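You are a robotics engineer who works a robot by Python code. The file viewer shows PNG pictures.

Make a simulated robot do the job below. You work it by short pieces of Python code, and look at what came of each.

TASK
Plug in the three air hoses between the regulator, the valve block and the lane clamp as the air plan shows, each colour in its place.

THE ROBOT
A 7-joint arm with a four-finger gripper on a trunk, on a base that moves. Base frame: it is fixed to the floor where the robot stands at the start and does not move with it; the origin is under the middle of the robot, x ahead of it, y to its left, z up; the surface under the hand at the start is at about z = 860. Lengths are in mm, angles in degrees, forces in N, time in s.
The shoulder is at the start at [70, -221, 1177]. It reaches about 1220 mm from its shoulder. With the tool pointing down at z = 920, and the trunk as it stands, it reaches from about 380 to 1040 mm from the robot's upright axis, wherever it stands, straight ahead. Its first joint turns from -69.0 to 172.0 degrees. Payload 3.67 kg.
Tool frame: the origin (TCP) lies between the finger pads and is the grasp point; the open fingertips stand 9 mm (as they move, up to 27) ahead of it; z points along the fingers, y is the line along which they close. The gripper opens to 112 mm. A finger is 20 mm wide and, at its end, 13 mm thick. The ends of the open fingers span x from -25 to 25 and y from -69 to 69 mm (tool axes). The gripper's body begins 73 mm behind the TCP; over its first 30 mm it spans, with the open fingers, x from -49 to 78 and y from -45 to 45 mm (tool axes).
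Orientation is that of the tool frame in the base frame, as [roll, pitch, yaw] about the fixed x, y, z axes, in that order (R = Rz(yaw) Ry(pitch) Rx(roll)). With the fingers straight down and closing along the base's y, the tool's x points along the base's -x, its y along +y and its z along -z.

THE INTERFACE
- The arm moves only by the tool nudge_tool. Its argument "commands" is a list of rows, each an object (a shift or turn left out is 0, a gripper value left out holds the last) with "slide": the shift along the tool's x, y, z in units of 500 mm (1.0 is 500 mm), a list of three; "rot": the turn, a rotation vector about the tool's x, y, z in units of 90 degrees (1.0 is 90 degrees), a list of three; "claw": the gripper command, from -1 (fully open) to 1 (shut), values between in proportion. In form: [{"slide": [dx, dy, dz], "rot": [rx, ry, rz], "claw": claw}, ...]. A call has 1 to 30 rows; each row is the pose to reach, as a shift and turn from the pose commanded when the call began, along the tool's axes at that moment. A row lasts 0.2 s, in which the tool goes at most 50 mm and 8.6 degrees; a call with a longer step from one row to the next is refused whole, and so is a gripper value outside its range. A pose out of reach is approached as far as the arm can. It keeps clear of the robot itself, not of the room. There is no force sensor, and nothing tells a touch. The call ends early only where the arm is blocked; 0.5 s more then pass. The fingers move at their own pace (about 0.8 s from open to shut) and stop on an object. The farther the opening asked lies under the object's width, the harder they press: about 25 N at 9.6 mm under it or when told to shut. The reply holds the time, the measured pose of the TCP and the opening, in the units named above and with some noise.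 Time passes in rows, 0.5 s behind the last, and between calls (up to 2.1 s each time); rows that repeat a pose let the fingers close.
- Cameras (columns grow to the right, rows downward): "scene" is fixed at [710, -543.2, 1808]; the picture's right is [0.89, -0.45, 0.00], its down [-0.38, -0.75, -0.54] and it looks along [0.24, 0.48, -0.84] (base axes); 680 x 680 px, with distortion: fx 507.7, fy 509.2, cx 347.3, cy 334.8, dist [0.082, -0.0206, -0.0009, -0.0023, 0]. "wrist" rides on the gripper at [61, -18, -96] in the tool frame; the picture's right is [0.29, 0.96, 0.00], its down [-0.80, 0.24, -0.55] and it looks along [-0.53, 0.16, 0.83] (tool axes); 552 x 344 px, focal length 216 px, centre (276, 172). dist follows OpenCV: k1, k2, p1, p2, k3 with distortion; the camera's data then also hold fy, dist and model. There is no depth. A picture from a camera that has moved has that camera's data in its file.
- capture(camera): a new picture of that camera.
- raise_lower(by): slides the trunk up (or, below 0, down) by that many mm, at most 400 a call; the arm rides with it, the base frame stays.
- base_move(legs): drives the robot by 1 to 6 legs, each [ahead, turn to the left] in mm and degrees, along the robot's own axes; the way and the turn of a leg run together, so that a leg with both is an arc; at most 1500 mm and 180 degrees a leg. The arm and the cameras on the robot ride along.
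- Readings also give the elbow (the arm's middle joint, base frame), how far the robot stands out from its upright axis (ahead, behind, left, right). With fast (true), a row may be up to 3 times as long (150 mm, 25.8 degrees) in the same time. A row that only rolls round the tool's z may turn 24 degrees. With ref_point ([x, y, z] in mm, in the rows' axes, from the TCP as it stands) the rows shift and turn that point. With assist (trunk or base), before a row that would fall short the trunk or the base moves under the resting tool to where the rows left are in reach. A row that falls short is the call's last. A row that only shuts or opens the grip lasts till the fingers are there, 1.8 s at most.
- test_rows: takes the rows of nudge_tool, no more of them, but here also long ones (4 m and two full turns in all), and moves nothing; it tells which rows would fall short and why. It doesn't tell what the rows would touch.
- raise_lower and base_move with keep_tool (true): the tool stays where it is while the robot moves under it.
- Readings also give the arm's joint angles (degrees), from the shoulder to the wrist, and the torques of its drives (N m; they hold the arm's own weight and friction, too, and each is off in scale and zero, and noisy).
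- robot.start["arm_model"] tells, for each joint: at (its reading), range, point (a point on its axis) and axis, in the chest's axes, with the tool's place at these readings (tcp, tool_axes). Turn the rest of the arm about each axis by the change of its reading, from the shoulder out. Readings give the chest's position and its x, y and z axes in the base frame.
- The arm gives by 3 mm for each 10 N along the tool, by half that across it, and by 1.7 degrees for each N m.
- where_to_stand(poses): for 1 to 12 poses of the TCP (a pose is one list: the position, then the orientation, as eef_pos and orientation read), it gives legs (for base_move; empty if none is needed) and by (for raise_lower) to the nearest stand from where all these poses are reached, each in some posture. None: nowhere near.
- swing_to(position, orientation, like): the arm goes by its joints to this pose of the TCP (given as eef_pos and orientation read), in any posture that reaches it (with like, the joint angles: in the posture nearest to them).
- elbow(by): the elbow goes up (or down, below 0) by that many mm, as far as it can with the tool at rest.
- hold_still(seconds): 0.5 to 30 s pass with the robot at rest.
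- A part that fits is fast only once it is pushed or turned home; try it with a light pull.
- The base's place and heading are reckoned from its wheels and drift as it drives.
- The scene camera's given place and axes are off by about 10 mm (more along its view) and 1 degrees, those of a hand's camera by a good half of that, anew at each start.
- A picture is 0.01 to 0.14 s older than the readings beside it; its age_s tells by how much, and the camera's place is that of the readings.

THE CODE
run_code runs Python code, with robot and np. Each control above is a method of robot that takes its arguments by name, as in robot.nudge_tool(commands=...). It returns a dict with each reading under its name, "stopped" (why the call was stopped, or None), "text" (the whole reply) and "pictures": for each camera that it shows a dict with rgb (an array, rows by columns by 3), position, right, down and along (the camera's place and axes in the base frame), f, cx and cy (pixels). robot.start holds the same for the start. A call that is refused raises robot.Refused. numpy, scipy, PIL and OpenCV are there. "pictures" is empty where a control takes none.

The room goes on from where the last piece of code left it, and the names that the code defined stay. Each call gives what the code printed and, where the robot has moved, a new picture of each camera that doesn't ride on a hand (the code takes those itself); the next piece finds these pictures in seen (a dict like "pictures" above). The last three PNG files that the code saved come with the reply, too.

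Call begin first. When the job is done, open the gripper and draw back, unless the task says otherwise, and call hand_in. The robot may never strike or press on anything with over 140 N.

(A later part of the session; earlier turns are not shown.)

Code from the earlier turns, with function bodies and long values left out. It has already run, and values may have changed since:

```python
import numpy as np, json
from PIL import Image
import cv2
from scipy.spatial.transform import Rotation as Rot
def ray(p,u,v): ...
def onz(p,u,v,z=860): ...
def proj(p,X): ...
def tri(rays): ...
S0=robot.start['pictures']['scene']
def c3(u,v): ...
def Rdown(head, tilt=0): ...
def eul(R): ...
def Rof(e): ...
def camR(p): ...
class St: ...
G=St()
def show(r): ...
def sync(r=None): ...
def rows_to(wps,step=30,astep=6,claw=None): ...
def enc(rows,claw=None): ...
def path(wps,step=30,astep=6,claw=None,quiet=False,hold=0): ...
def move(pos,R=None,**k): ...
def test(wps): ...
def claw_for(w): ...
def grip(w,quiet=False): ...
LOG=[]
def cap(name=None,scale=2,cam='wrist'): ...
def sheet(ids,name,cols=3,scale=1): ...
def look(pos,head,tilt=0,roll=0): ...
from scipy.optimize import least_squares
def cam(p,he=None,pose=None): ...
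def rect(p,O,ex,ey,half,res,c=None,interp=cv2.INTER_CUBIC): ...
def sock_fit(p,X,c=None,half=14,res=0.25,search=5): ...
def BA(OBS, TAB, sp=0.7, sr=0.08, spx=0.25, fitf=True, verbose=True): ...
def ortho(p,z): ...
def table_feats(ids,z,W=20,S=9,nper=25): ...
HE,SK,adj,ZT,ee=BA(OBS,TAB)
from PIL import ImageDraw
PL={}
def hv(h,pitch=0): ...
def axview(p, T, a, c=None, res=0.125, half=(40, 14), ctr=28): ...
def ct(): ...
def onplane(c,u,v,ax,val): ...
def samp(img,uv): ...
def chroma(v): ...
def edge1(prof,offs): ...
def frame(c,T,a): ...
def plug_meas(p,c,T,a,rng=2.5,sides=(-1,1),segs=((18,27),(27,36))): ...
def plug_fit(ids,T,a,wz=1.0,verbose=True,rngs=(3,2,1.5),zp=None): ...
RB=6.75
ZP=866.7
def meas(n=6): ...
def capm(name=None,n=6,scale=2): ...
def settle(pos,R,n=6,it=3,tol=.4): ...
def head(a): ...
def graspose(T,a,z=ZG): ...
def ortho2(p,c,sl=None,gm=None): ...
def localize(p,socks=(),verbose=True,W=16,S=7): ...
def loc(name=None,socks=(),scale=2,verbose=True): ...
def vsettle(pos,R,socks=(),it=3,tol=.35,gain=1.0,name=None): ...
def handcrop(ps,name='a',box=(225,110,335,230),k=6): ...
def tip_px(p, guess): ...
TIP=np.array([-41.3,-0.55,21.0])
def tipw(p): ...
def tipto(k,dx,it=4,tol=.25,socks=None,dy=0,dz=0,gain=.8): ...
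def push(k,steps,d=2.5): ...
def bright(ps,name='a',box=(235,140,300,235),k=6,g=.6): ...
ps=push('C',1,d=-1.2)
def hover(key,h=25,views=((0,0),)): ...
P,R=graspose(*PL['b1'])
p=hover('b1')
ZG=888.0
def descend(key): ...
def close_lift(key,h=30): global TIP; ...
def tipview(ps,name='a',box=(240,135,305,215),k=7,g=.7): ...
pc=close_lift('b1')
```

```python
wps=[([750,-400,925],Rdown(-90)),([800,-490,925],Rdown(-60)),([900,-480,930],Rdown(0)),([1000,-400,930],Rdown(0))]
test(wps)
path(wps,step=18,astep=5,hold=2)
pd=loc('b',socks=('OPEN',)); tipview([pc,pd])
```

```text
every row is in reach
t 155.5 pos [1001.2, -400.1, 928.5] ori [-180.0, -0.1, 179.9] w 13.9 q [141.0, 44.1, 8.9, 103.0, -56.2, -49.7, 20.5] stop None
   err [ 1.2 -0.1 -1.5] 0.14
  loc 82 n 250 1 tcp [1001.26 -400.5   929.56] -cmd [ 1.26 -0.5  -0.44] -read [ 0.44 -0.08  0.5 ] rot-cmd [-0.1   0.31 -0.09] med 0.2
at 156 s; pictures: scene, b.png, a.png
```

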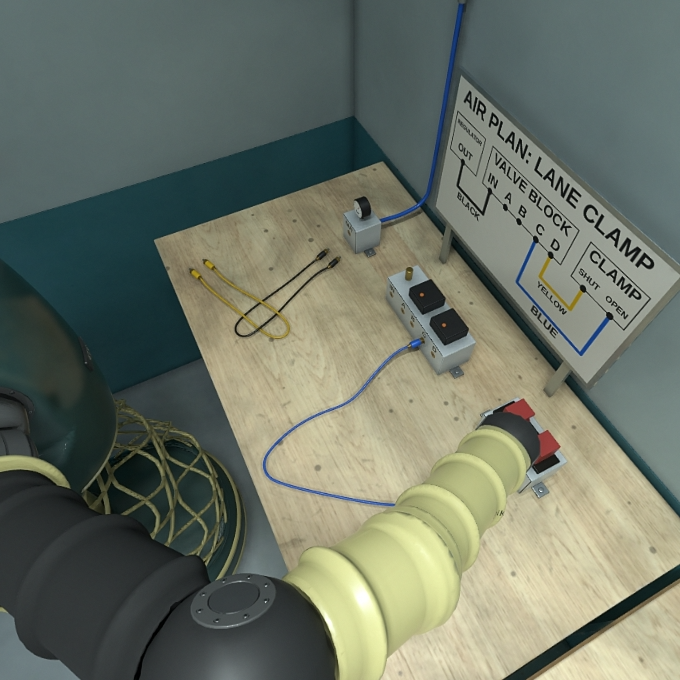

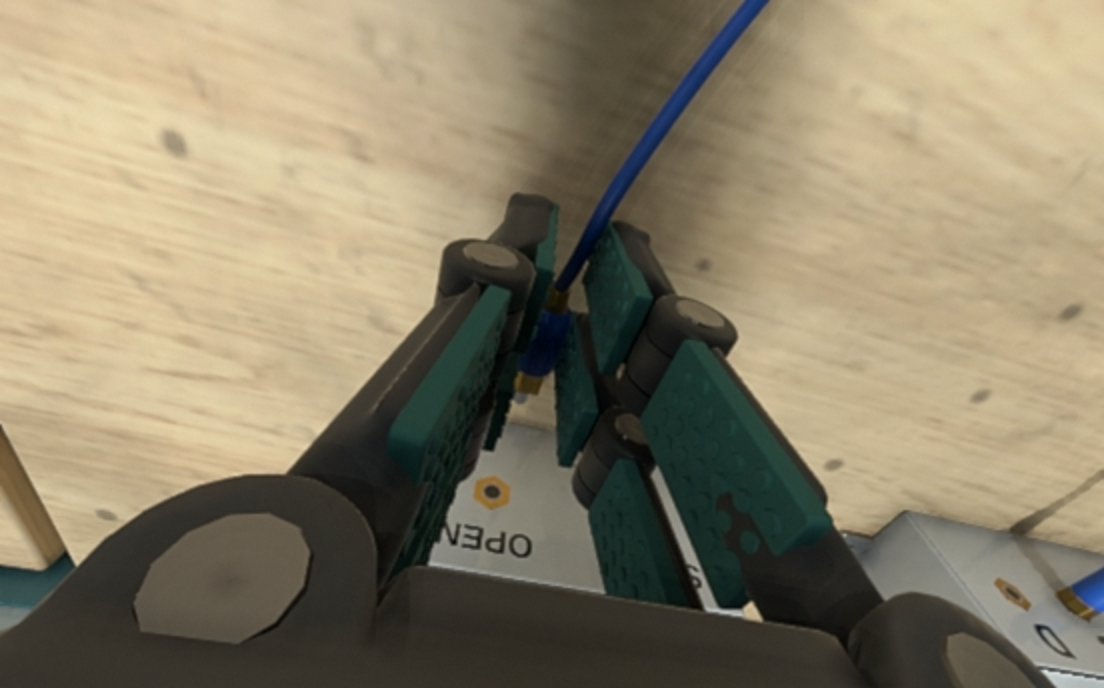

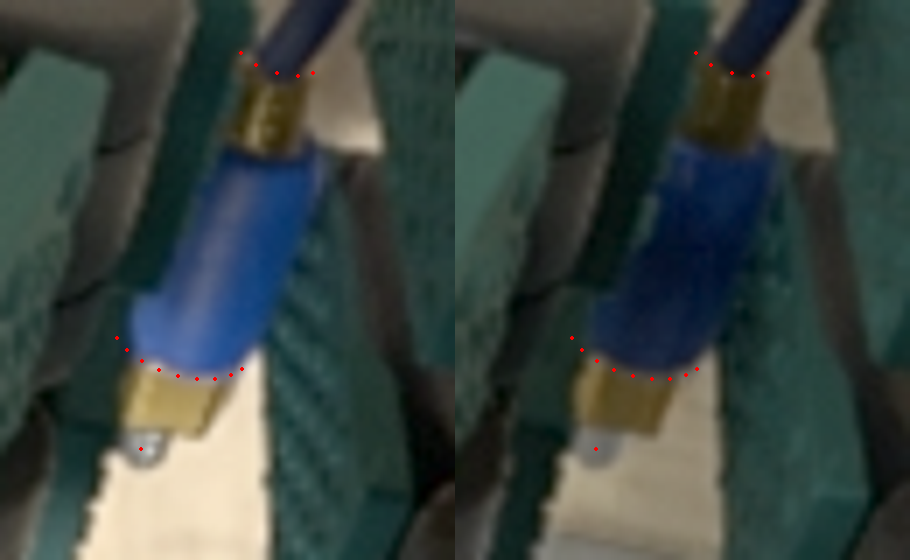

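```python
def align(k):
    p1=tipto(k,-15,it=1,socks=())
    p2=tipto(k,-3.5,socks=())
    print('hole px',proj(cam(p2),SK[k])); return p2
def holeview(ps,k,name='a',box=(238,150,295,230),kk=6,g=.6):
    ims=[]
    for p in ps:
        im=Image.fromarray((255*(p['rgb']/255.)**g).astype(np.uint8)).crop(box).resize(((box[2]-box[0])*kk,(box[3]-box[1])*kk),Image.BICUBIC); d=ImageDraw.Draw(im)
        th=np.radians(np.arange(0,360,60))
        for u,v in proj(cam(p),[SK[k]]+[SK[k]+8.66*np.array([0,np.sin(t),np.cos(t)]) for t in th]):
            x,y=(u+.5-box[0])*kk,(v+.5-box[1])*kk; d.ellipse([x-1.5,y-1.5,x+1.5,y+1.5],fill='red')
        ims.append(np.array(im))
    Image.fromarray(np.hstack(ims)).save(name+'.png')
p2=align('OPEN')
ps=push('OPEN',3)
holeview([p2]+ps,'OPEN')
```

```text
loc 83 n 165 0 tcp [1040.42 -398.27  925.64] -cmd [ 2.24 -0.3  -0.81] -read [ 1.62  0.74 -0.79] rot-cmd [ 0.05  0.3  -0.08] med 0.16
   tip err [-0.98 -0.26  0.36]
  loc 84 n 168 0 tcp [1039.76 -398.74  926.53] -cmd [ 2.37 -0.56 -0.21] -read [ 1.2   0.7  -0.27] rot-cmd [ 0.05  0.25 -0.07] med 0.17
   tip err [-0.35  0.2  -0.56]
  loc 85 n 147 0 tcp [1050.2  -399.3   925.93] -cmd [ 1.65 -1.31 -0.25] -read [ 0.82 -1.64  0.25] rot-cmd [ 0.06  0.3  -0.08] med 0.19
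   tip err [0.73 0.76 0.07]
  loc 86 n 151 0 tcp [1050.8  -398.53  925.69] -cmd [ 1.66 -1.16 -0.55] -read [ 0.14 -0.55 -0.54] rot-cmd [ 0.04  0.26 -0.08] med 0.22
   tip err [ 0.12 -0.    0.29]
  loc 87 n 149 0 tcp [1050.7  -398.13  925.92] -cmd [ 1.47 -0.75 -0.54] -read [ 0.07 -0.16 -0.29] rot-cmd [ 0.05  0.25 -0.07] med 0.21
   tip err [ 0.22 -0.42  0.04]
  loc 88 n 147 0 tcp [1051.51 -397.84  926.2 ] -cmd [ 2.11 -0.13 -0.3 ] -read [ 0.78 -0.22  0.63] rot-cmd [ 0.06  0.29 -0.07] med 0.2
   tip err [-0.58 -0.71 -0.21]
  loc 89 n 148 0 tcp [1050.29 -399.14  925.47] -cmd [ 1.35 -0.86 -0.86] -read [ 0.63  0.97 -0.27] rot-cmd [ 0.07  0.29 -0.07] med 0.2
   tip err [0.64 0.59 0.52]
hole px [[258.35 205.4 ]]
  tip-socket [-1.47 -0.22  0.14] tcp-cmd [ 1.54 -0.48 -0.17] rot [ 0.06  0.33 -0.07] tq [36.39, -17.29, 13.28, -9.66, 0.23, -0.17, 0.08] 13.9
  tip-socket [-0.38 -0.24  0.85] tcp-cmd [ 0.1  -0.49  0.5 ] rot [ 0.03  0.27 -0.09] tq [37.56, -19.31, 12.8, -10.17, -0.22, 0.76, 0.09] 13.9
  tip-socket [ 1.1  -0.17  0.98] tcp-cmd [-0.92 -0.41  0.63] rot [ 0.01  0.28 -0.08] tq [37.7, -17.82, 13.3, -11.15, -0.2, 1.6, 0.02] 13.9
at 164 s; pictures: scene, a.png
```

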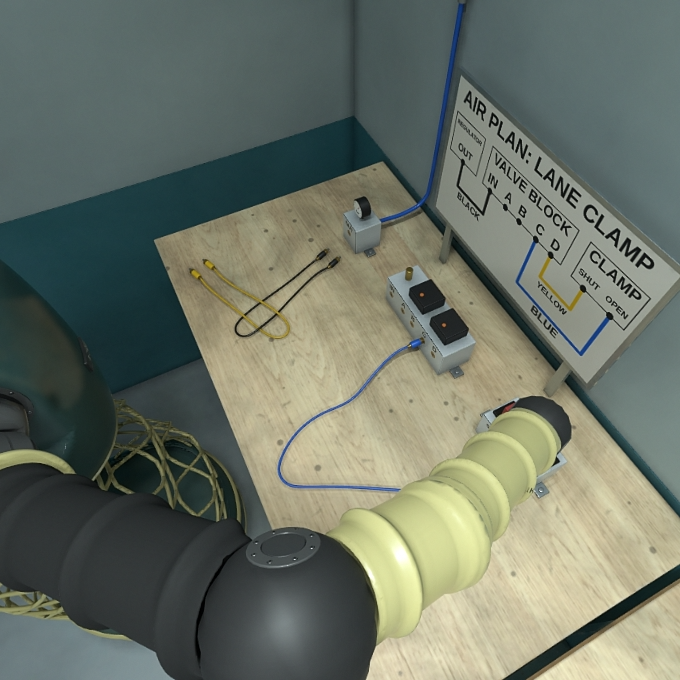

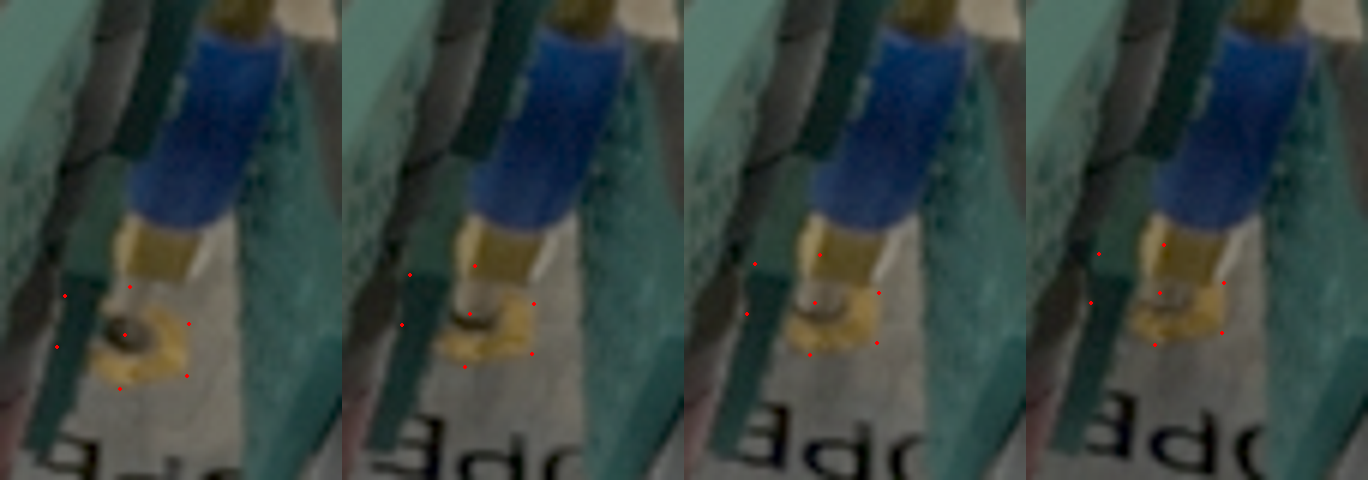

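```python
def seat(k,d=2.0,maxn=9,maxlag=7.5):
    ps=[];last=tipw(LOG[-1])[0]
    for n in range(maxn):
        p=push(k,1,d)[0]; ps.append(p); x=tipw(p)[0]
        lag=G.pos[0]-p['adj'][0][0]+1
        if (x-SK[k][0]>7.3 and x-last<.4 and lag>5.5) or lag>maxlag: break
        last=x
    return ps
ps=seat('OPEN')
holeview(ps[-4:],'OPEN')
```

```text
tip-socket [ 2.33 -0.3   0.9 ] tcp-cmd [-1.62 -0.51  0.66] rot [ 0.02  0.43 -0.14] tq [40.5, -19.56, 14.15, -11.92, -0.49, 1.78, 0.2] 13.9
  tip-socket [ 3.47 -0.25  0.98] tcp-cmd [-2.45 -0.46  0.81] rot [-0.02  0.52 -0.11] tq [38.58, -18.34, 14.55, -12.4, -0.79, 3.0, 0.12] 13.9
  tip-socket [ 6.24 -0.25  0.95] tcp-cmd [-1.64 -0.47  0.85] rot [-0.    0.63 -0.11] tq [40.88, -19.71, 13.71, -13.35, -0.67, 2.25, 0.2] 13.9
  tip-socket [ 7.95 -0.27  0.85] tcp-cmd [-1.97 -0.42  0.68] rot [-0.05  0.52 -0.18] tq [39.84, -18.67, 13.88, -12.8, -0.83, 2.86, 0.19] 13.9
  tip-socket [ 7.98 -0.26  0.86] tcp-cmd [-3.91 -0.45  0.74] rot [-0.02  0.6  -0.15] tq [41.93, -19.14, 14.99, -15.78, -0.86, 3.67, 0.19] 13.9
  tip-socket [ 8.01 -0.28  0.82] tcp-cmd [-5.83 -0.48  0.82] rot [ 0.    0.76 -0.14] tq [42.81, -20.18, 17.19, -16.62, -1.22, 5.21, 0.12] 13.9
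at 167 s; pictures: scene, a.png
```

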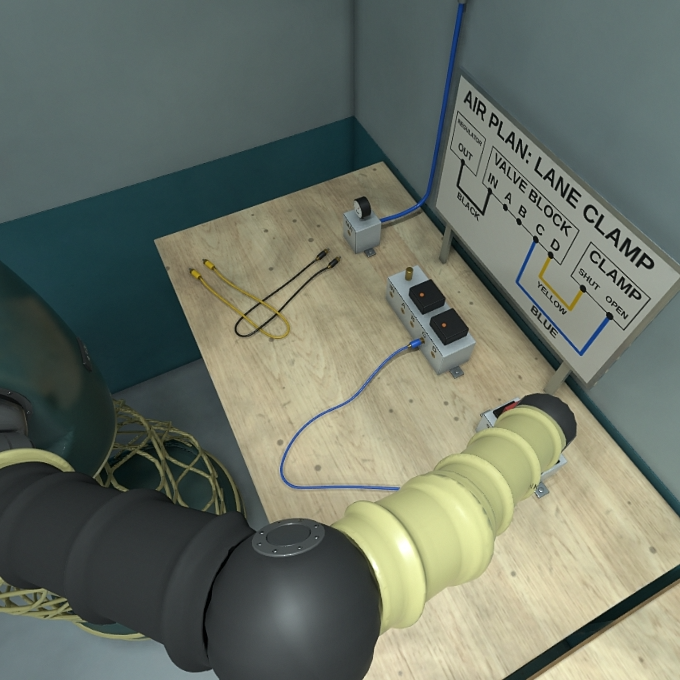

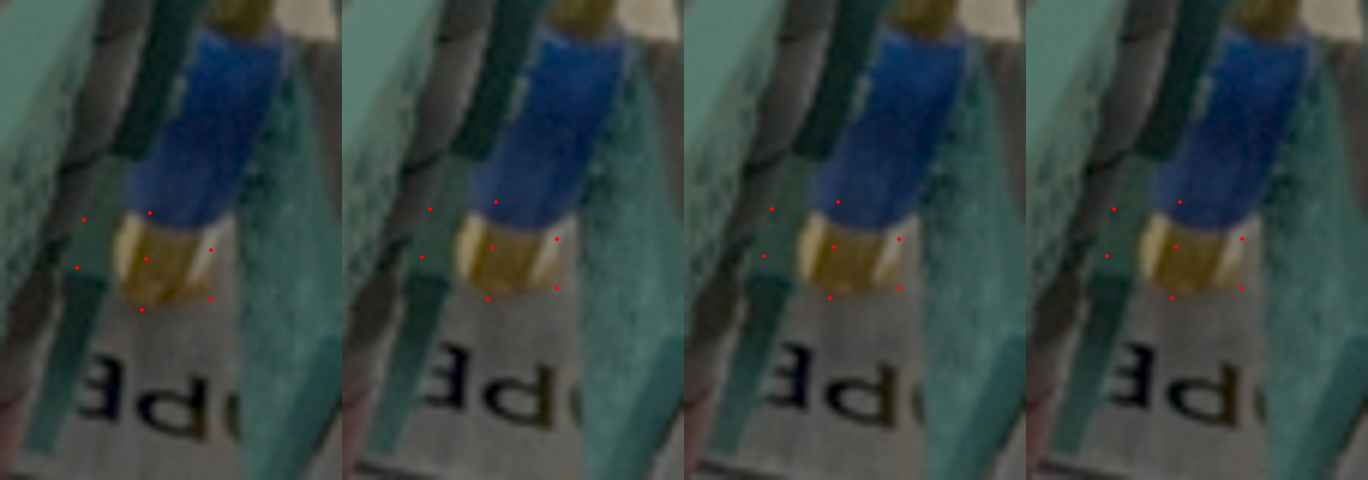

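```python
def pull_release(k):
    p=LOG[-1]; x0=tipw(p)[0]; lag=G.pos[0]-p['adj'][0][0]
    ps=push(k,1,d=-(lag+1.0)); ps+=push(k,1,d=-2.8)
    moved=tipw(ps[-1])[0]-x0; print('moved under pull',moved)
    move(G.pos+[2.6,0,0],quiet=True)
    if moved<-.6: raise RuntimeError('not fast')
    grip(30); ps.append(loc())
    move(G.pos+[-3,0,60],step=15,quiet=True)
    move(G.pos+[-20,0,0],quiet=True,hold=1)
    p=loc('b'); holeview(ps,k)
pull_release('OPEN')
for k,(q) in {'y1':((1370-828)/1.5,(1222-1032)/1.5,(1341-828)/1.5,(1137-1032)/1.5),'y2':((1301-828)/1.5,(1259-1032)/1.5,(1261-828)/1.5,(1186-1032)/1.5)}.items():
    T=onz(cam(LOG[30]),q[0],q[1],ZP);B=onz(cam(LOG[30]),q[2],q[3],ZP+2);B[2]=ZP
    PL[k]=plug_fit([30,29],T,(T-B)/np.linalg.norm(T-B))
for k,(q) in {'k2':(322/1.5,221/1.5,403/1.5,202/1.5),'k1':(346/1.5,275/1.5,423/1.5,260/1.5)}.items():
    T=onz(cam(LOG[25]),q[0],q[1],ZP);B=onz(cam(LOG[25]),q[2],q[3],ZP+2);B[2]=ZP
    PL[k]=plug_fit([25,24,22,21,20],T,(T-B)/np.linalg.norm(T-B))
Image.fromarray(np.hstack([np.vstack([axview(LOG[i],*PL[k]) for i,k in z]) for z in ([(30,'y1'),(29,'y1'),(30,'y2'),(29,'y2')],[(25,'k1'),(24,'k1'),(25,'k2'),(24,'k2')])])).save('c.png')
```

```text
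tip-socket [ 7.93 -0.27  0.94] tcp-cmd [ 0.78 -0.45  0.66] rot [-0.03  0.38 -0.15] tq [40.06, -16.37, 11.56, -9.91, -0.16, 0.77, 0.11] 13.9
  tip-socket [ 7.95 -0.28  0.95] tcp-cmd [ 3.46 -0.6   0.4 ] rot [ 0.05  0.   -0.01] tq [38.37, -15.6, 9.63, -8.4, 0.19, -1.21, 0.14] 13.9
moved under pull -0.05405955536275542
t 168.7 pos [1062.6, -399.3, 925.1] ori [179.8, -0.2, -180.0] w 29.5 q [134.1, 41.4, 14.1, 93.7, -52.0, -52.0, 16.5] stop None
  loc 101 n 124 0 tcp [1063.2  -398.89  925.92] -cmd [ 1.78 -0.62 -0.42] -read [ 0.13 -0.01  0.51] rot-cmd [0.16 0.17 0.01] med 0.23
  loc 102 n 257 0 tcp [1041.16 -398.03  986.01] -cmd [ 2.74  0.25 -0.32] -read [ 0.61  0.04 -0.59] rot-cmd [0.13 0.14 0.06] med 0.15
plug T [715.94 357.8  866.65] head 110.1 pitch 0.0 dr -0.09 res [ 0.  -0.3 -1.  -1.3  0.1  0.3  0.2  0.5  2.1 -0.1 -0.2  0.  -0.3]
plug T [754.42 370.85 866.58] head 108.9 pitch -0.1 dr -0.27 res [ 0.1  0.2 -0.9 -0.8 -1.1  0.3 -0.2  0.4  0.8  1.1 -0.3 -0.1 -0.9]
plug T [1056.59  227.28  866.54] head 22.1 pitch 0.0 dr -0.12 res [-0.2 -0.2  0.3  0.2 -0.1  0.2  0.4  0.4  0.3 -0.2  1.1  0.2 -0.4 -0.   0.2 -0.5 -0.4 -0.9 -0.7  0.2 -0.1 -0.1  0.2  0.2 -0.1 -0.6  0.  -0.4]
plug T [1042.22  262.87  866.73] head 21.5 pitch -0.0 dr -0.20 res [ 0.2  0.2 -0.9 -0.4 -0.3  0.5 -0.1  0.3  0.6 -0.   0.6  0.4 -0.1 -0.2 -0.   0.1 -0.2 -0.4 -0.1  0.2 -0.8 -0.9  0.4  0.6  0.2  0.1 -0.  -0.7]
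at 171 s; pictures: scene, b.png, a.png, c.png
```

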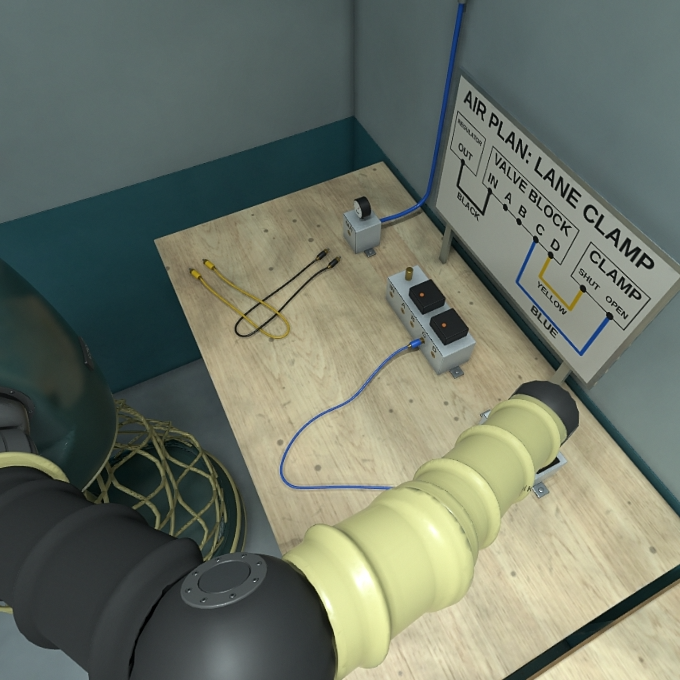

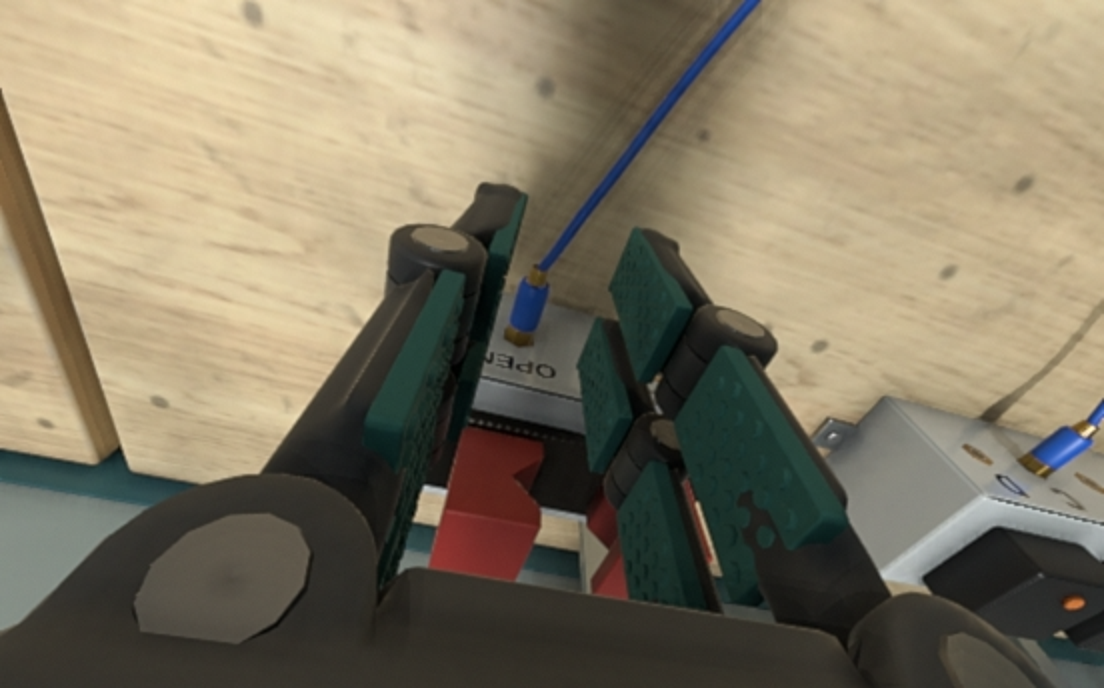

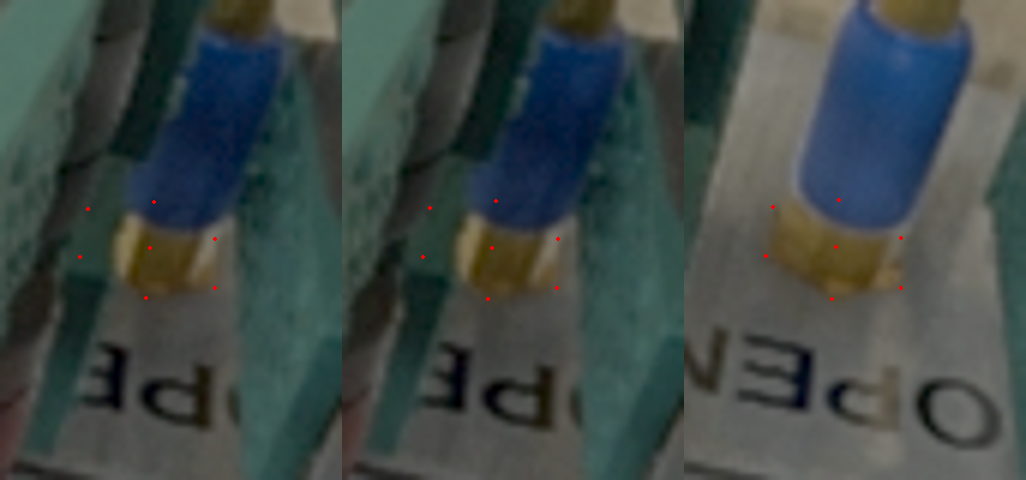

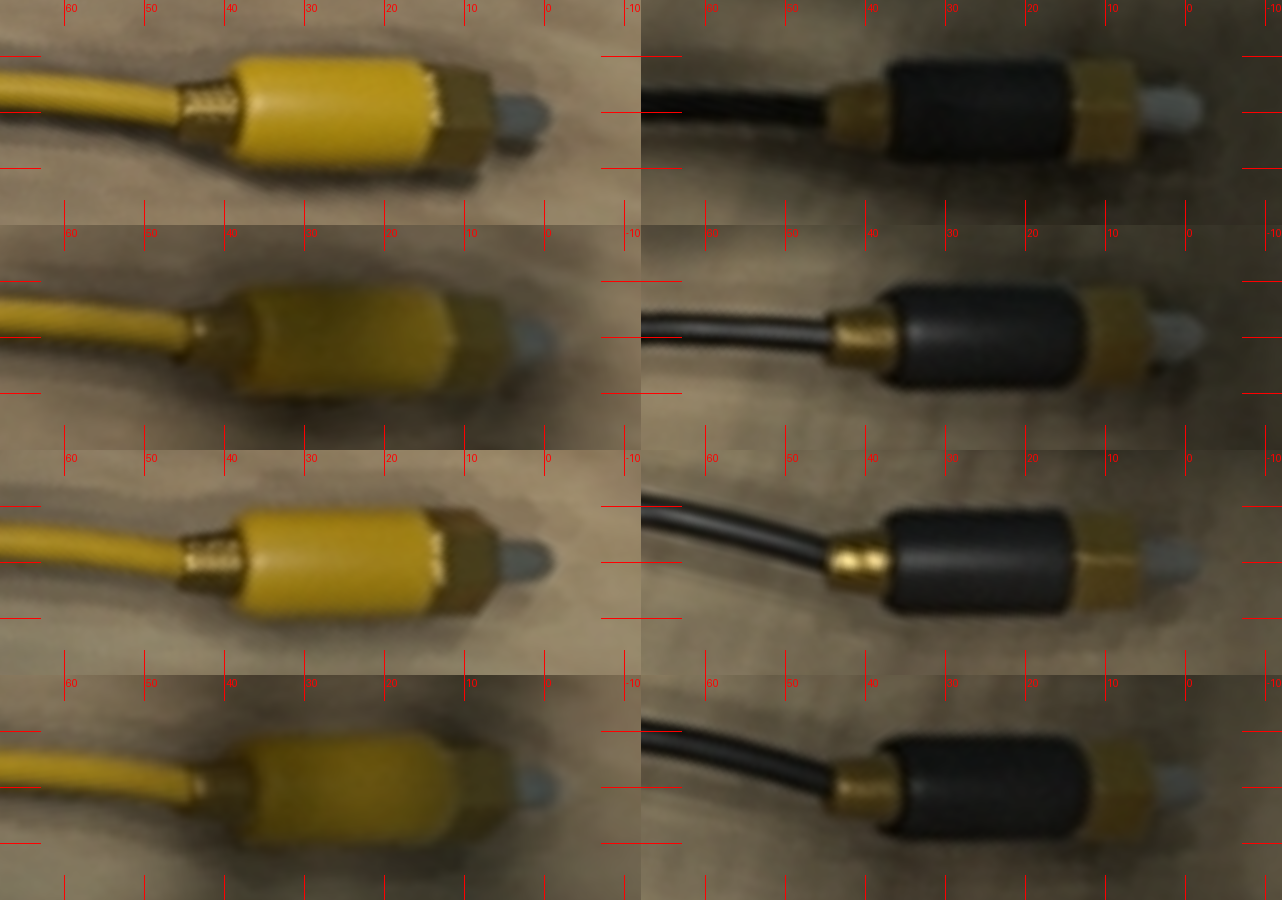

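```python
kn=[((452,240),(1017.9,317.7)),((333,327),(891.9,276.4)),((581,1164),(782,-378.8)),((692,752),(968.2,-182.8)),((753,723),(1015.8,-182.1)),((318,212),(928.3,398.2)),((923,1051),(996.9,-415.2))]
Xs=[[*b,ZT] for a,b in kn]+[SK[k] for k in ('IN','A','B','C','D','SHUT','OPEN','OUT')]
Us=[a for a,b in kn]+[(696,402),(729,450),(756,491),(790,540),(819,582),(989,830),(1059,930),(567,217)]
Xs=np.array(Xs);Us=160+(np.array(Us)+.5)/3-.5
def sc(x):
    Rr=Rot.from_rotvec(np.radians(x[3:])).as_matrix(); d=dict(S0); d['position']=S0['position']+x[:3]
    for k in('right','down','along'): d[k]=Rr@S0[k]
    return d
s=least_squares(lambda x:np.r_[(proj(sc(x),Xs)-Us).ravel(),x/[50,50,50,5,5,5]],np.zeros(6)); SC=sc(s.x); print(s.x,s.fun[:-6].round(1))
def top(name='c',p=None,c=None,z=None,res=0.8):
    if p is None: p=cap(cam='scene'); c=SC
    im,_=rect(p,[900,-20,z or ZT+3],[0,-1,0],[-1,0,0],(480,260),res,c or cam(p)); im=im.copy()
    for y in range(-400,451,100):
        u=int((460-y)/res); cv2.line(im,(u,0),(u,im.shape[0]),(255,80,80),1); cv2.putText(im,str(y),(u+2,12),0,.45,(255,255,255))
    for x in range(700,1101,100):
        v=int((1160-x)/res); cv2.line(im,(0,v),(im.shape[1],v),(255,80,80),1); cv2.putText(im,str(x),(0,v-2),0,.45,(255,255,255))
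    Image.fromarray(im).save(name+'.png')
top()
P,R=graspose(*PL['y2'])
path([([950,-100,1020],Rdown(20)),([820,250,1000],Rdown(80)),(P+[0,0,70],R)],quiet=True)
p=hover('y2'); show(G.last)
```

```text
[ 0.8  13.23 12.59  0.17  0.93 -0.01] [ 0.4 -0.4  0.1 -0.3 -0.2  0.4  0.3 -0.2 -0.1 -0.5  0.1 -0.   0.3 -0.3 -0.6  0.2 -0.4  0.5 -0.1  0.3 -0.5 -0.2 -0.1  0.4  0.2 -0.   0.2 -0.   0.2
  0.2]
  loc 103 n 61 0 tcp [770.85 330.49 914.28] -cmd [ 3.15 -1.57  1.58] -read [ 0.03 -1.05  0.49] rot-cmd [-0.03  0.36  0.02] med 0.33
plug T [754.34 370.08 866.72] head 110.9 pitch 0.0 dr 0.26 res [-0.6  0.3  0.6 -0.3 -0.   0.   0.   0.9]
t 179.3 pos [770.5, 329.5, 914.3] ori [179.8, 0.1, -71.1] w 29.5 q [123.8, -8.6, 58.7, 111.4, -63.6, -48.0, -8.9] stop None
at 179 s; pictures: scene, c.png, b.png, a.png
```

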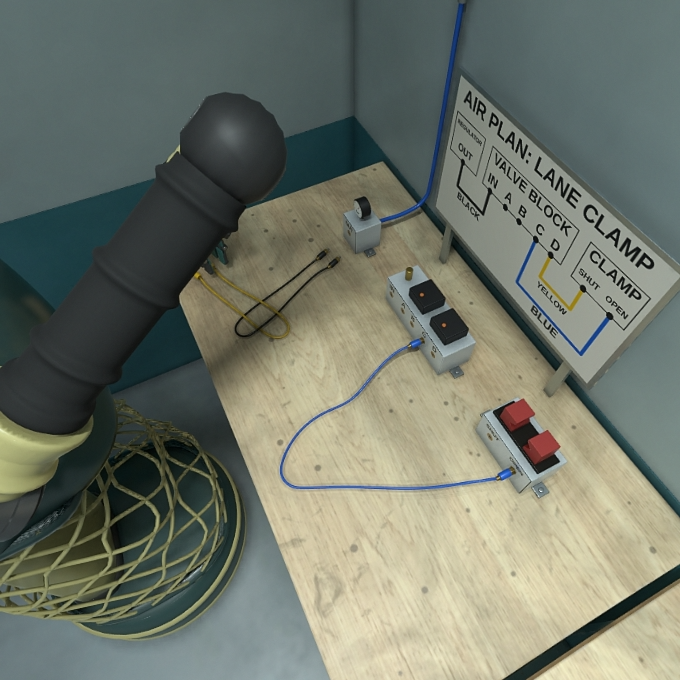

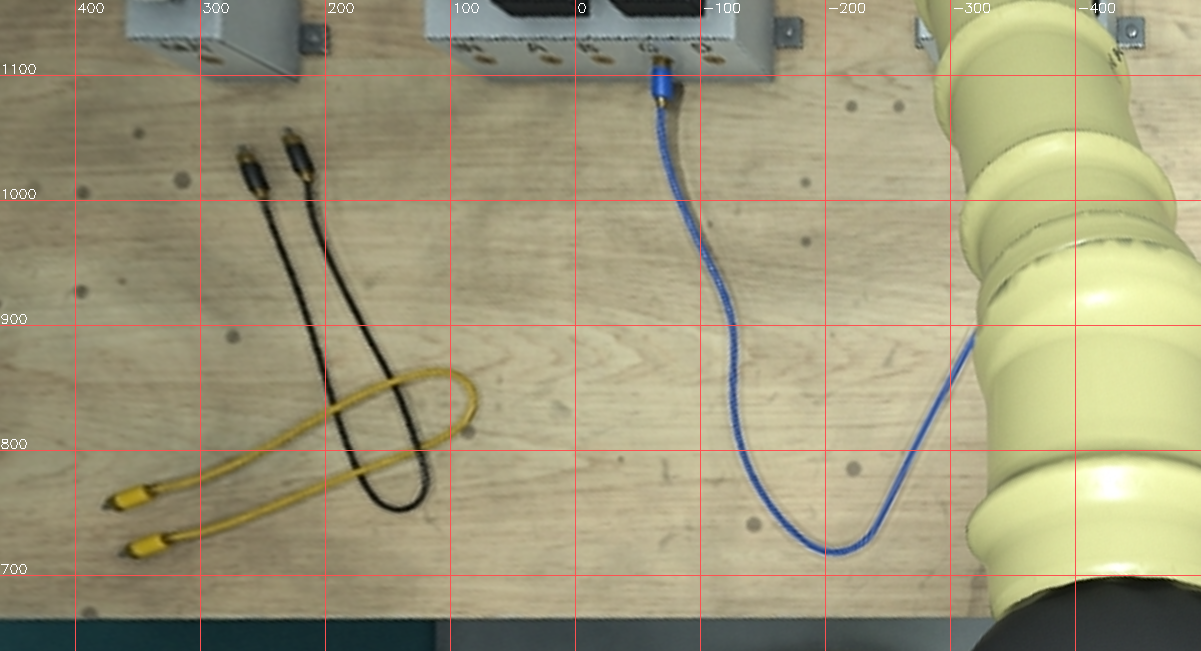

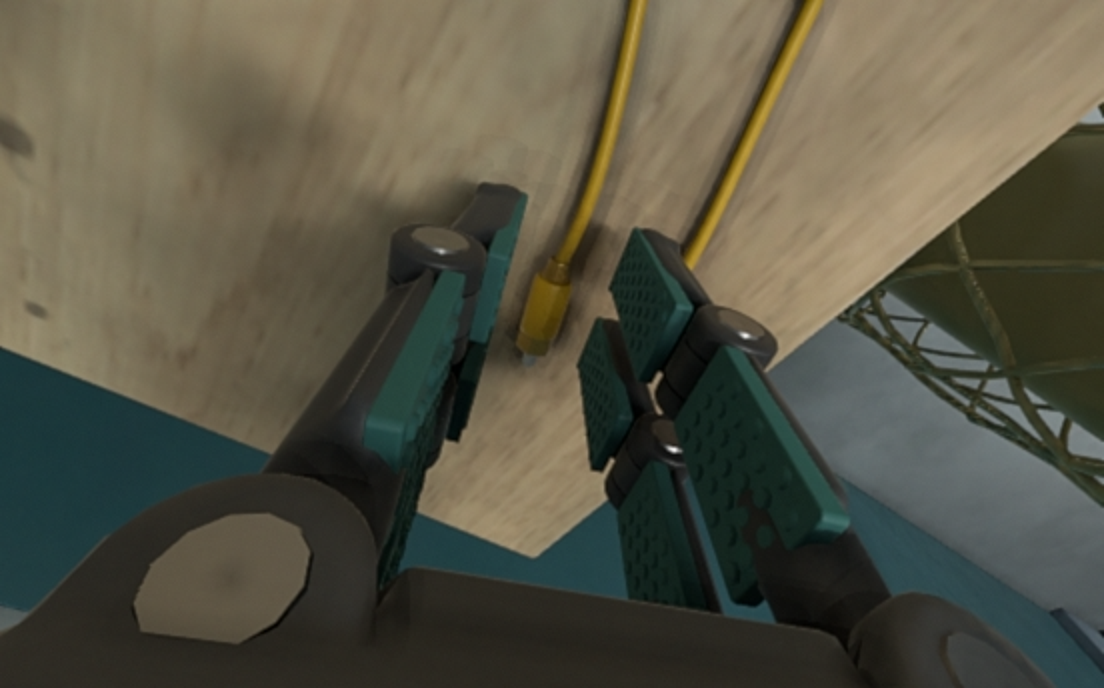

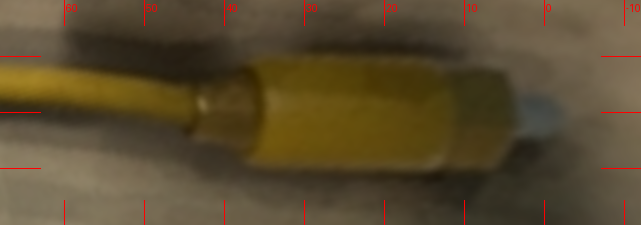

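```python
PL['y2']=(np.array([754.2,370.8,866.7]),hv(109.2))
descend('y2'); pc=close_lift('y2')
wps=[([850,310,980],Rdown(75)),([960,200,990],Rdown(30)),([990,50,980],Rdown(-10)),([975,-120,950],Rdown(-45)),([954,-185,915],Rdown(-60))]
test(wps)
path(wps,step=18,astep=5,hold=2)
pd=loc('b'); top()
```

```text
loc 104 n 50 0 tcp [767.14 331.6  892.72] -cmd [ 2.98 -1.93  2.8 ] -read [ 0.98 -0.15 -0.37] rot-cmd [ 0.01  0.34 -0.22] med 0.3
  loc 105 n 41 0 tcp [766.82 332.66 888.12] -cmd [ 2.5  -1.22  2.93] -read [-0.19 -0.51 -0.74] rot-cmd [-0.07  0.31 -0.27] med 0.29
  loc 106 n 43 0 tcp [766.36 331.85 887.97] -cmd [ 1.65 -1.46  2.87] -read [ 0.83 -0.77  0.53] rot-cmd [-0.06  0.23 -0.25] med 0.24
plug T [754.61 370.01 866.72] head 110.3 pitch 0.0 dr 0.31 res [-0.4  0.1  0.4 -0.1 -0.   0.   0.   1. ]
in tool [-39.9   -1.37  21.25] [-1.    0.02  0.  ]
t 182.1 pos [767.7, 332.1, 886.8] ori [179.8, 0.0, -70.6] w 13.7 q [122.8, -10.5, 56.8, 111.4, -65.1, -45.5, -7.9] stop None
  loc 107 n 52 0 tcp [766.51 331.73 887.89] -cmd [ 1.8  -1.58  2.79] -read [-0.62  0.7  -0.44] rot-cmd [-0.04  0.26  0.27] med 0.29
TIP [-40.04  -0.4   21.4 ] [-40.04  -1.63  21.2 ]
every row is in reach
t 192.9 pos [955.2, -185.5, 917.2] ori [-179.8, -0.3, 120.1] w 14.3 q [141.2, 13.6, 4.7, 116.6, -29.7, -28.1, 81.6] stop None
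   err [ 1.2 -0.5  2.2] 0.37
  loc 109 n 131 0 tcp [ 955.69 -186.67  917.31] -cmd [ 1.69 -1.67  2.31] -read [-0.83 -0.84  0.31] rot-cmd [0.14 0.28 0.27] med 0.21
at 193 s; pictures: scene, a.png, b.png, c.png
```

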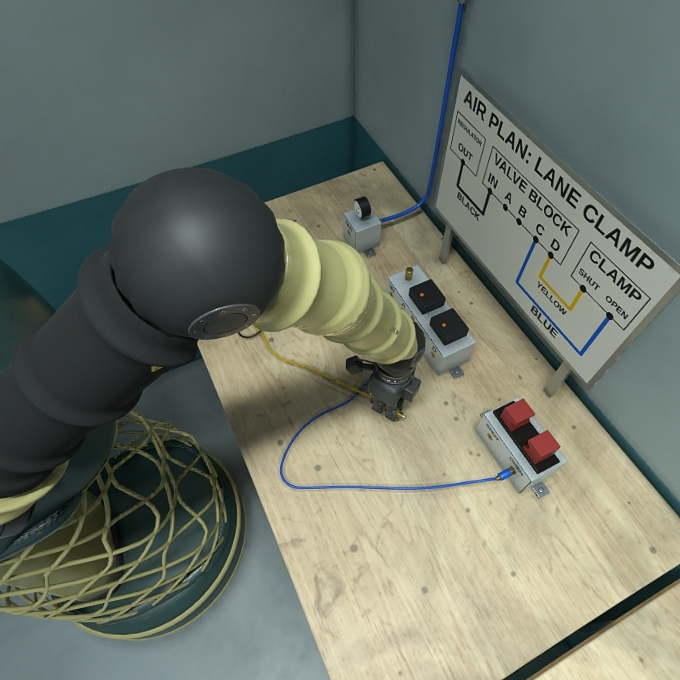

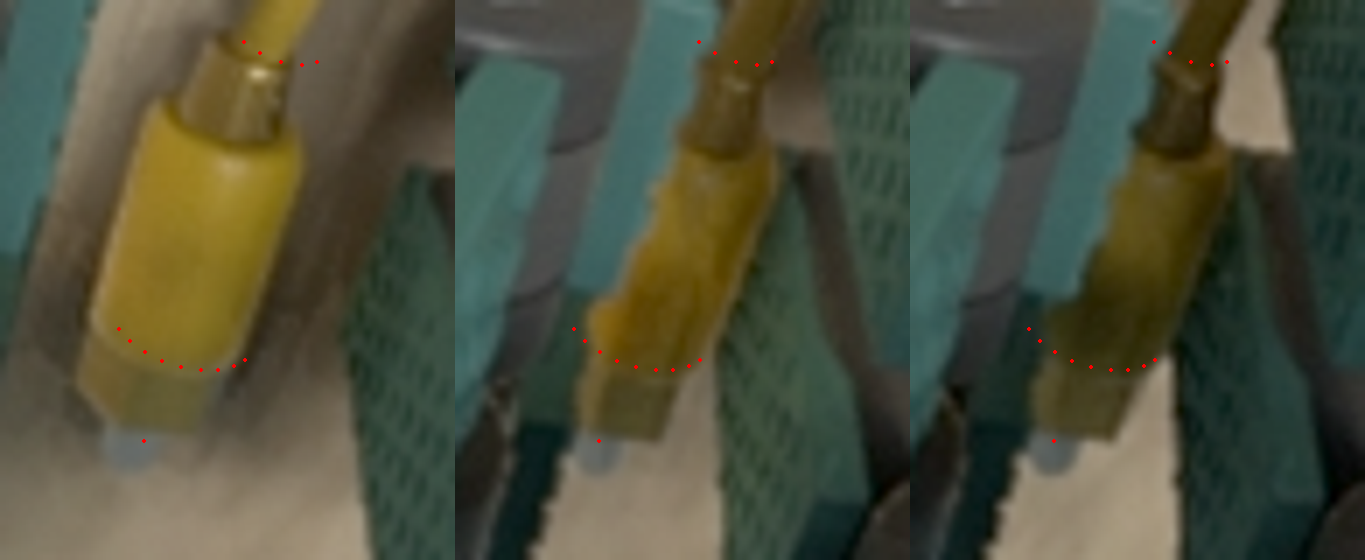

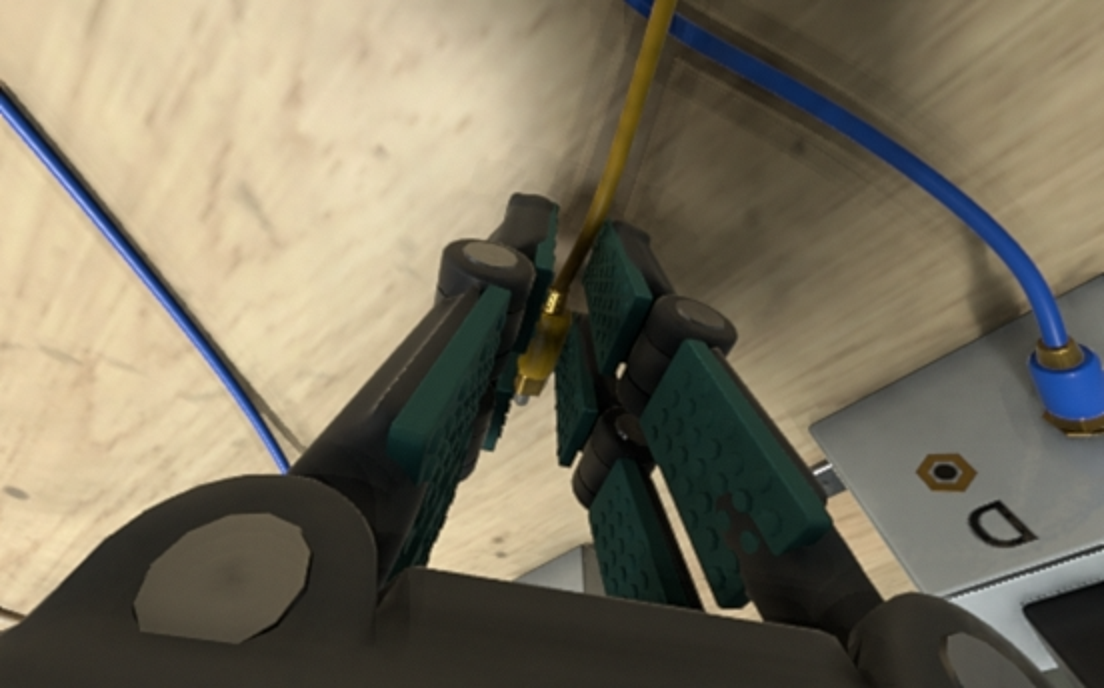

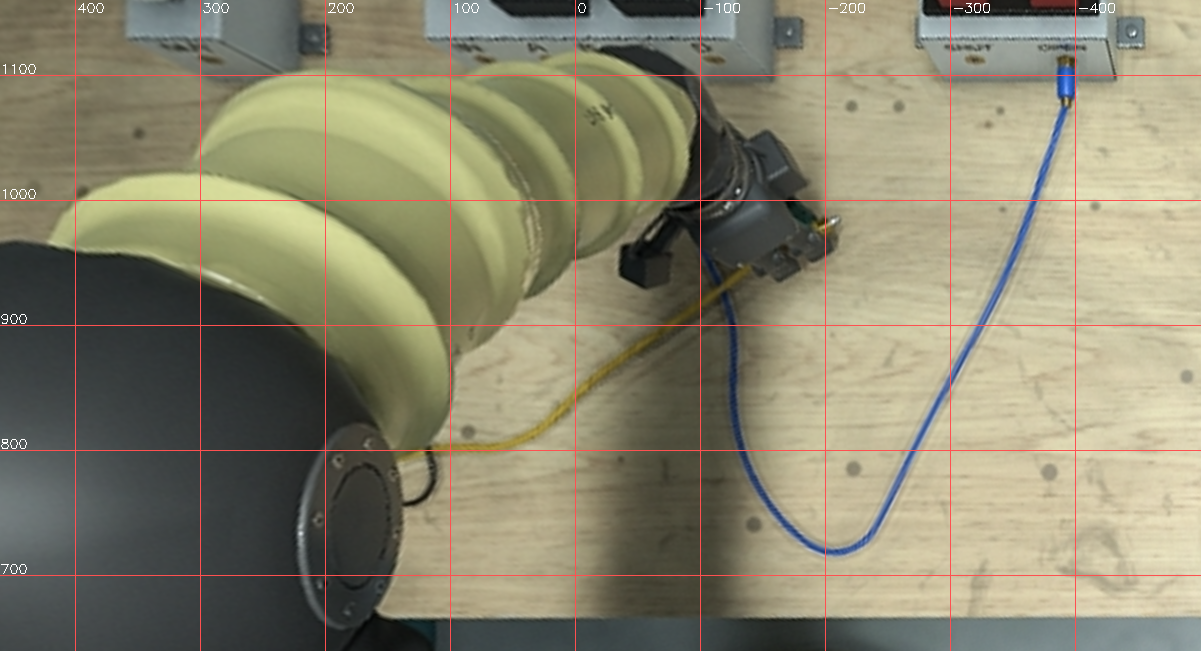

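```python
def putdown(xy,R,key):
    p=LOG[-1]; off=p['cmd'][0]-p['adj'][0]
    move(np.array([*xy,892])+off,R,step=10,hold=2,quiet=True); p=loc()
    move(G.pos+[0,0,888.6-p['adj'][0][2]],hold=2,quiet=True); p=loc()
    PL[key]=(p['adj'][0]+p['adj'][1]@TIP,hv(head(-p['adj'][1][:,0]))); PL[key][0][2]=ZP
    grip(30); move(G.pos+[0,0,25],step=12,hold=1,quiet=True); p=loc('b'); return p
putdown((955,-193),Rdown(-60),'y2')
P,R=graspose(*PL['k2'])
path([(G.pos+[0,0,70],G.R),([900,100,1020],Rdown(0))],quiet=True,hold=2)
p=loc('c')
path([(P+[-10,0,70],R)],quiet=True)
p=hover('k2'); show(G.last)
```

```text
loc 110 n 103 0 tcp [ 956.18 -191.82  890.63] -cmd [ 2.87 -0.49  0.94] -read [ 0.45 -0.16  0.87] rot-cmd [0.19 0.37 0.32] med 0.38
  loc 111 n 98 0 tcp [ 956.23 -192.22  888.45] -cmd [ 2.92 -0.89  0.8 ] -read [-0.44  1.07  1.05] rot-cmd [0.16 0.35 0.3 ] med 0.29
t 195.7 pos [954.3, -191.8, 887.1] ori [-179.8, -0.3, 120.1] w 29.4 q [138.4, 13.2, 3.8, 116.3, -29.9, -25.3, 81.3] stop None
  loc 112 n 121 0 tcp [ 955.51 -192.36  913.7 ] -cmd [ 2.2  -1.03  1.05] -read [ 1.47 -1.06  0.7 ] rot-cmd [0.2  0.32 0.32] med 0.24
  loc 113 n 369 0 tcp [ 902.92   98.39 1020.69] -cmd [ 2.92 -1.61  0.69] -read [-1.   -1.07 -0.03] rot-cmd [-0.01  0.11 -0.26] med 0.18
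  loc 114 n 111 0 tcp [1021.6   212.13  912.21] -cmd [ 2.98  0.29 -0.49] -read [ 0.26 -0.25  1.03] rot-cmd [-0.05  0.31 -0.21] med 0.16
plug T [1059.84  225.82  866.72] head 16.9 pitch 0.0 dr -0.13 res [-0.8  1.3  0.8 -1.2  0.  -0.   0.  -0.4]
t 203.2 pos [1021.2, 212.0, 911.0] ori [-179.9, -0.3, -158.1] w 29.4 q [123.8, -3.0, 39.6, 92.4, -43.7, -47.3, 38.1] stop None
at 203 s; pictures: scene, c.png, b.png, a.png
```

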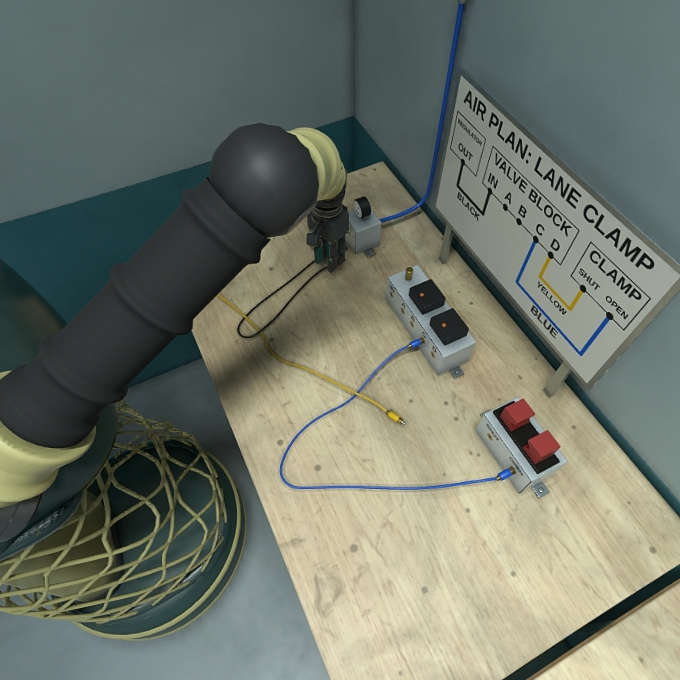

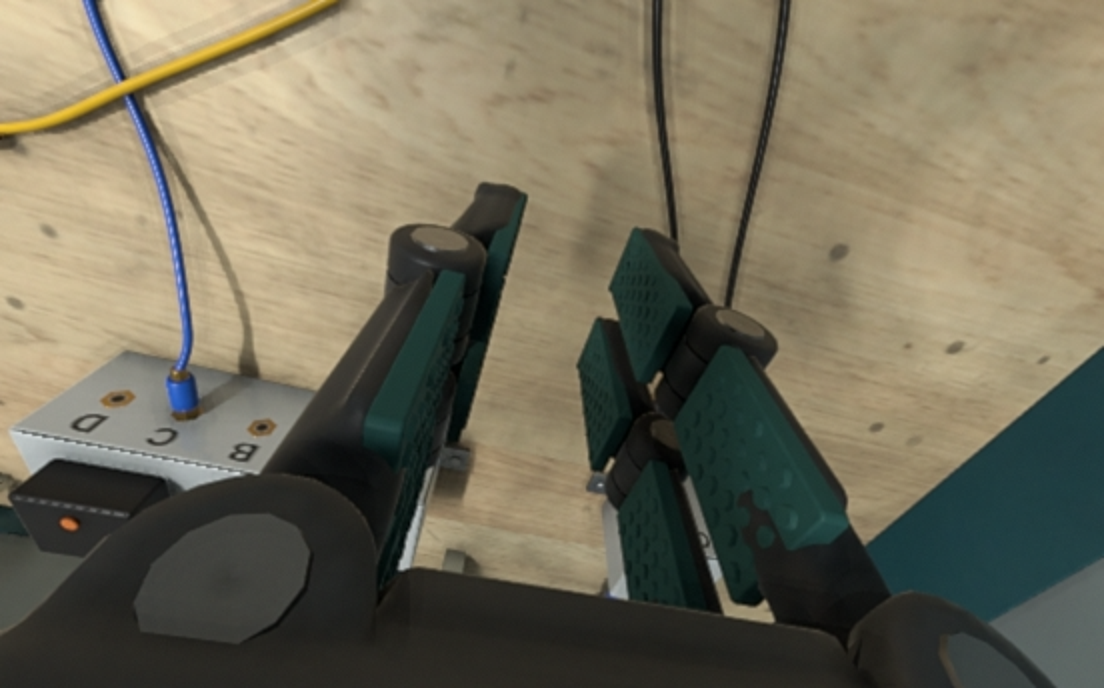

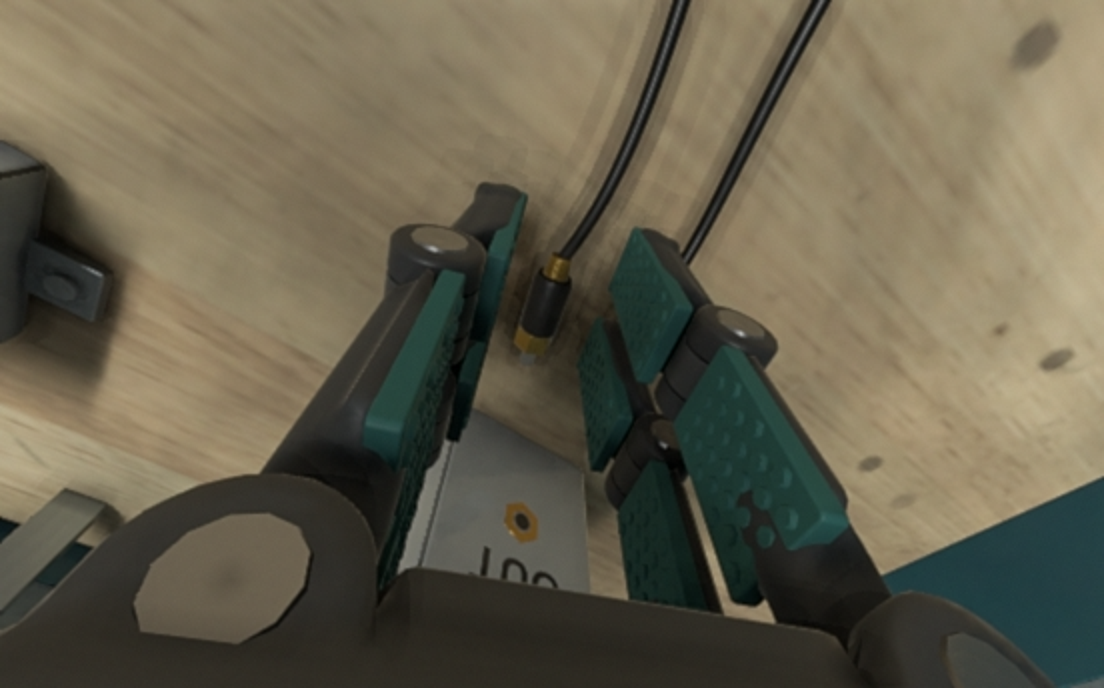

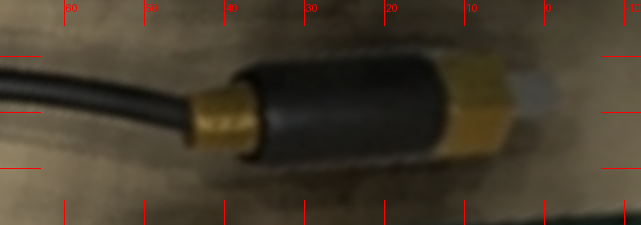

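```python
def fix(key,up_tip,up_back,ds=0.,p=None):
    T,a=PL[key]; L=np.array([-a[1],a[0],0]); B=T-a*42+L*up_back; T=T+L*up_tip; a=(T-B)/np.linalg.norm(T-B); T=T+a*ds; PL[key]=(T,a); print(key,T,head(a))
    Image.fromarray(axview(p or LOG[-1],T,a)).save('b.png')
fix('k2',2.4,-1.1)
def descend(key,fit=True):
    T,a=PL[key]; P,R=graspose(T,a,ZG); P=P+R@[0,.4,0]
    p=LOG[-1]; off=p['cmd'][0]-p['adj'][0]
    move(P+off+[0,0,3.5],R,step=12,hold=2,quiet=True)
    p=loc(); move(G.pos+(P-p['adj'][0]),R,hold=2,quiet=True)
    p=loc(); e=P-p['adj'][0]
    if np.abs(e).max()>.7:
        move(G.pos+e*.8,R,hold=2,quiet=True); p=loc()
    if fit: T,a=plug_fit([p['id']],T,a); PL[key]=(T,a)
    print('in tool',p['adj'][1].T@(T-p['adj'][0]),p['adj'][1].T@a); return p
descend('k2',fit=False); pc=close_lift('k2')
```

```text
k2 [1059.14  228.12  866.72] 21.71087096107656
  loc 115 n 91 0 tcp [1019.99  212.79  892.26] -cmd [ 2.06 -0.24  0.27] -read [-0.4  -0.77  0.14] rot-cmd [-0.06  0.32  0.2 ] med 0.21
  loc 116 n 81 0 tcp [1020.61  213.25  888.38] -cmd [ 1.77 -0.31  0.65] -read [-0.43  0.53 -0.2 ] rot-cmd [-0.02  0.29  0.22] med 0.19
in tool [-41.4   -0.63  21.46] [-1.   -0.   -0.01]
t 205.3 pos [1020.9, 212.0, 887.6] ori [-180.0, -0.2, -158.1] w 13.9 q [122.3, -4.0, 38.5, 92.2, -44.1, -45.4, 38.4] stop None
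  loc 117 n 92 0 tcp [1021.11  213.18  888.15] -cmd [ 2.27 -0.38  0.43] -read [-0.39  0.55 -0.21] rot-cmd [-0.    0.3   0.22] med 0.25
TIP [-40.96  -0.4   21.44] [-40.96  -0.39  21.24]
at 206 s; pictures: scene, b.png, a.png
```

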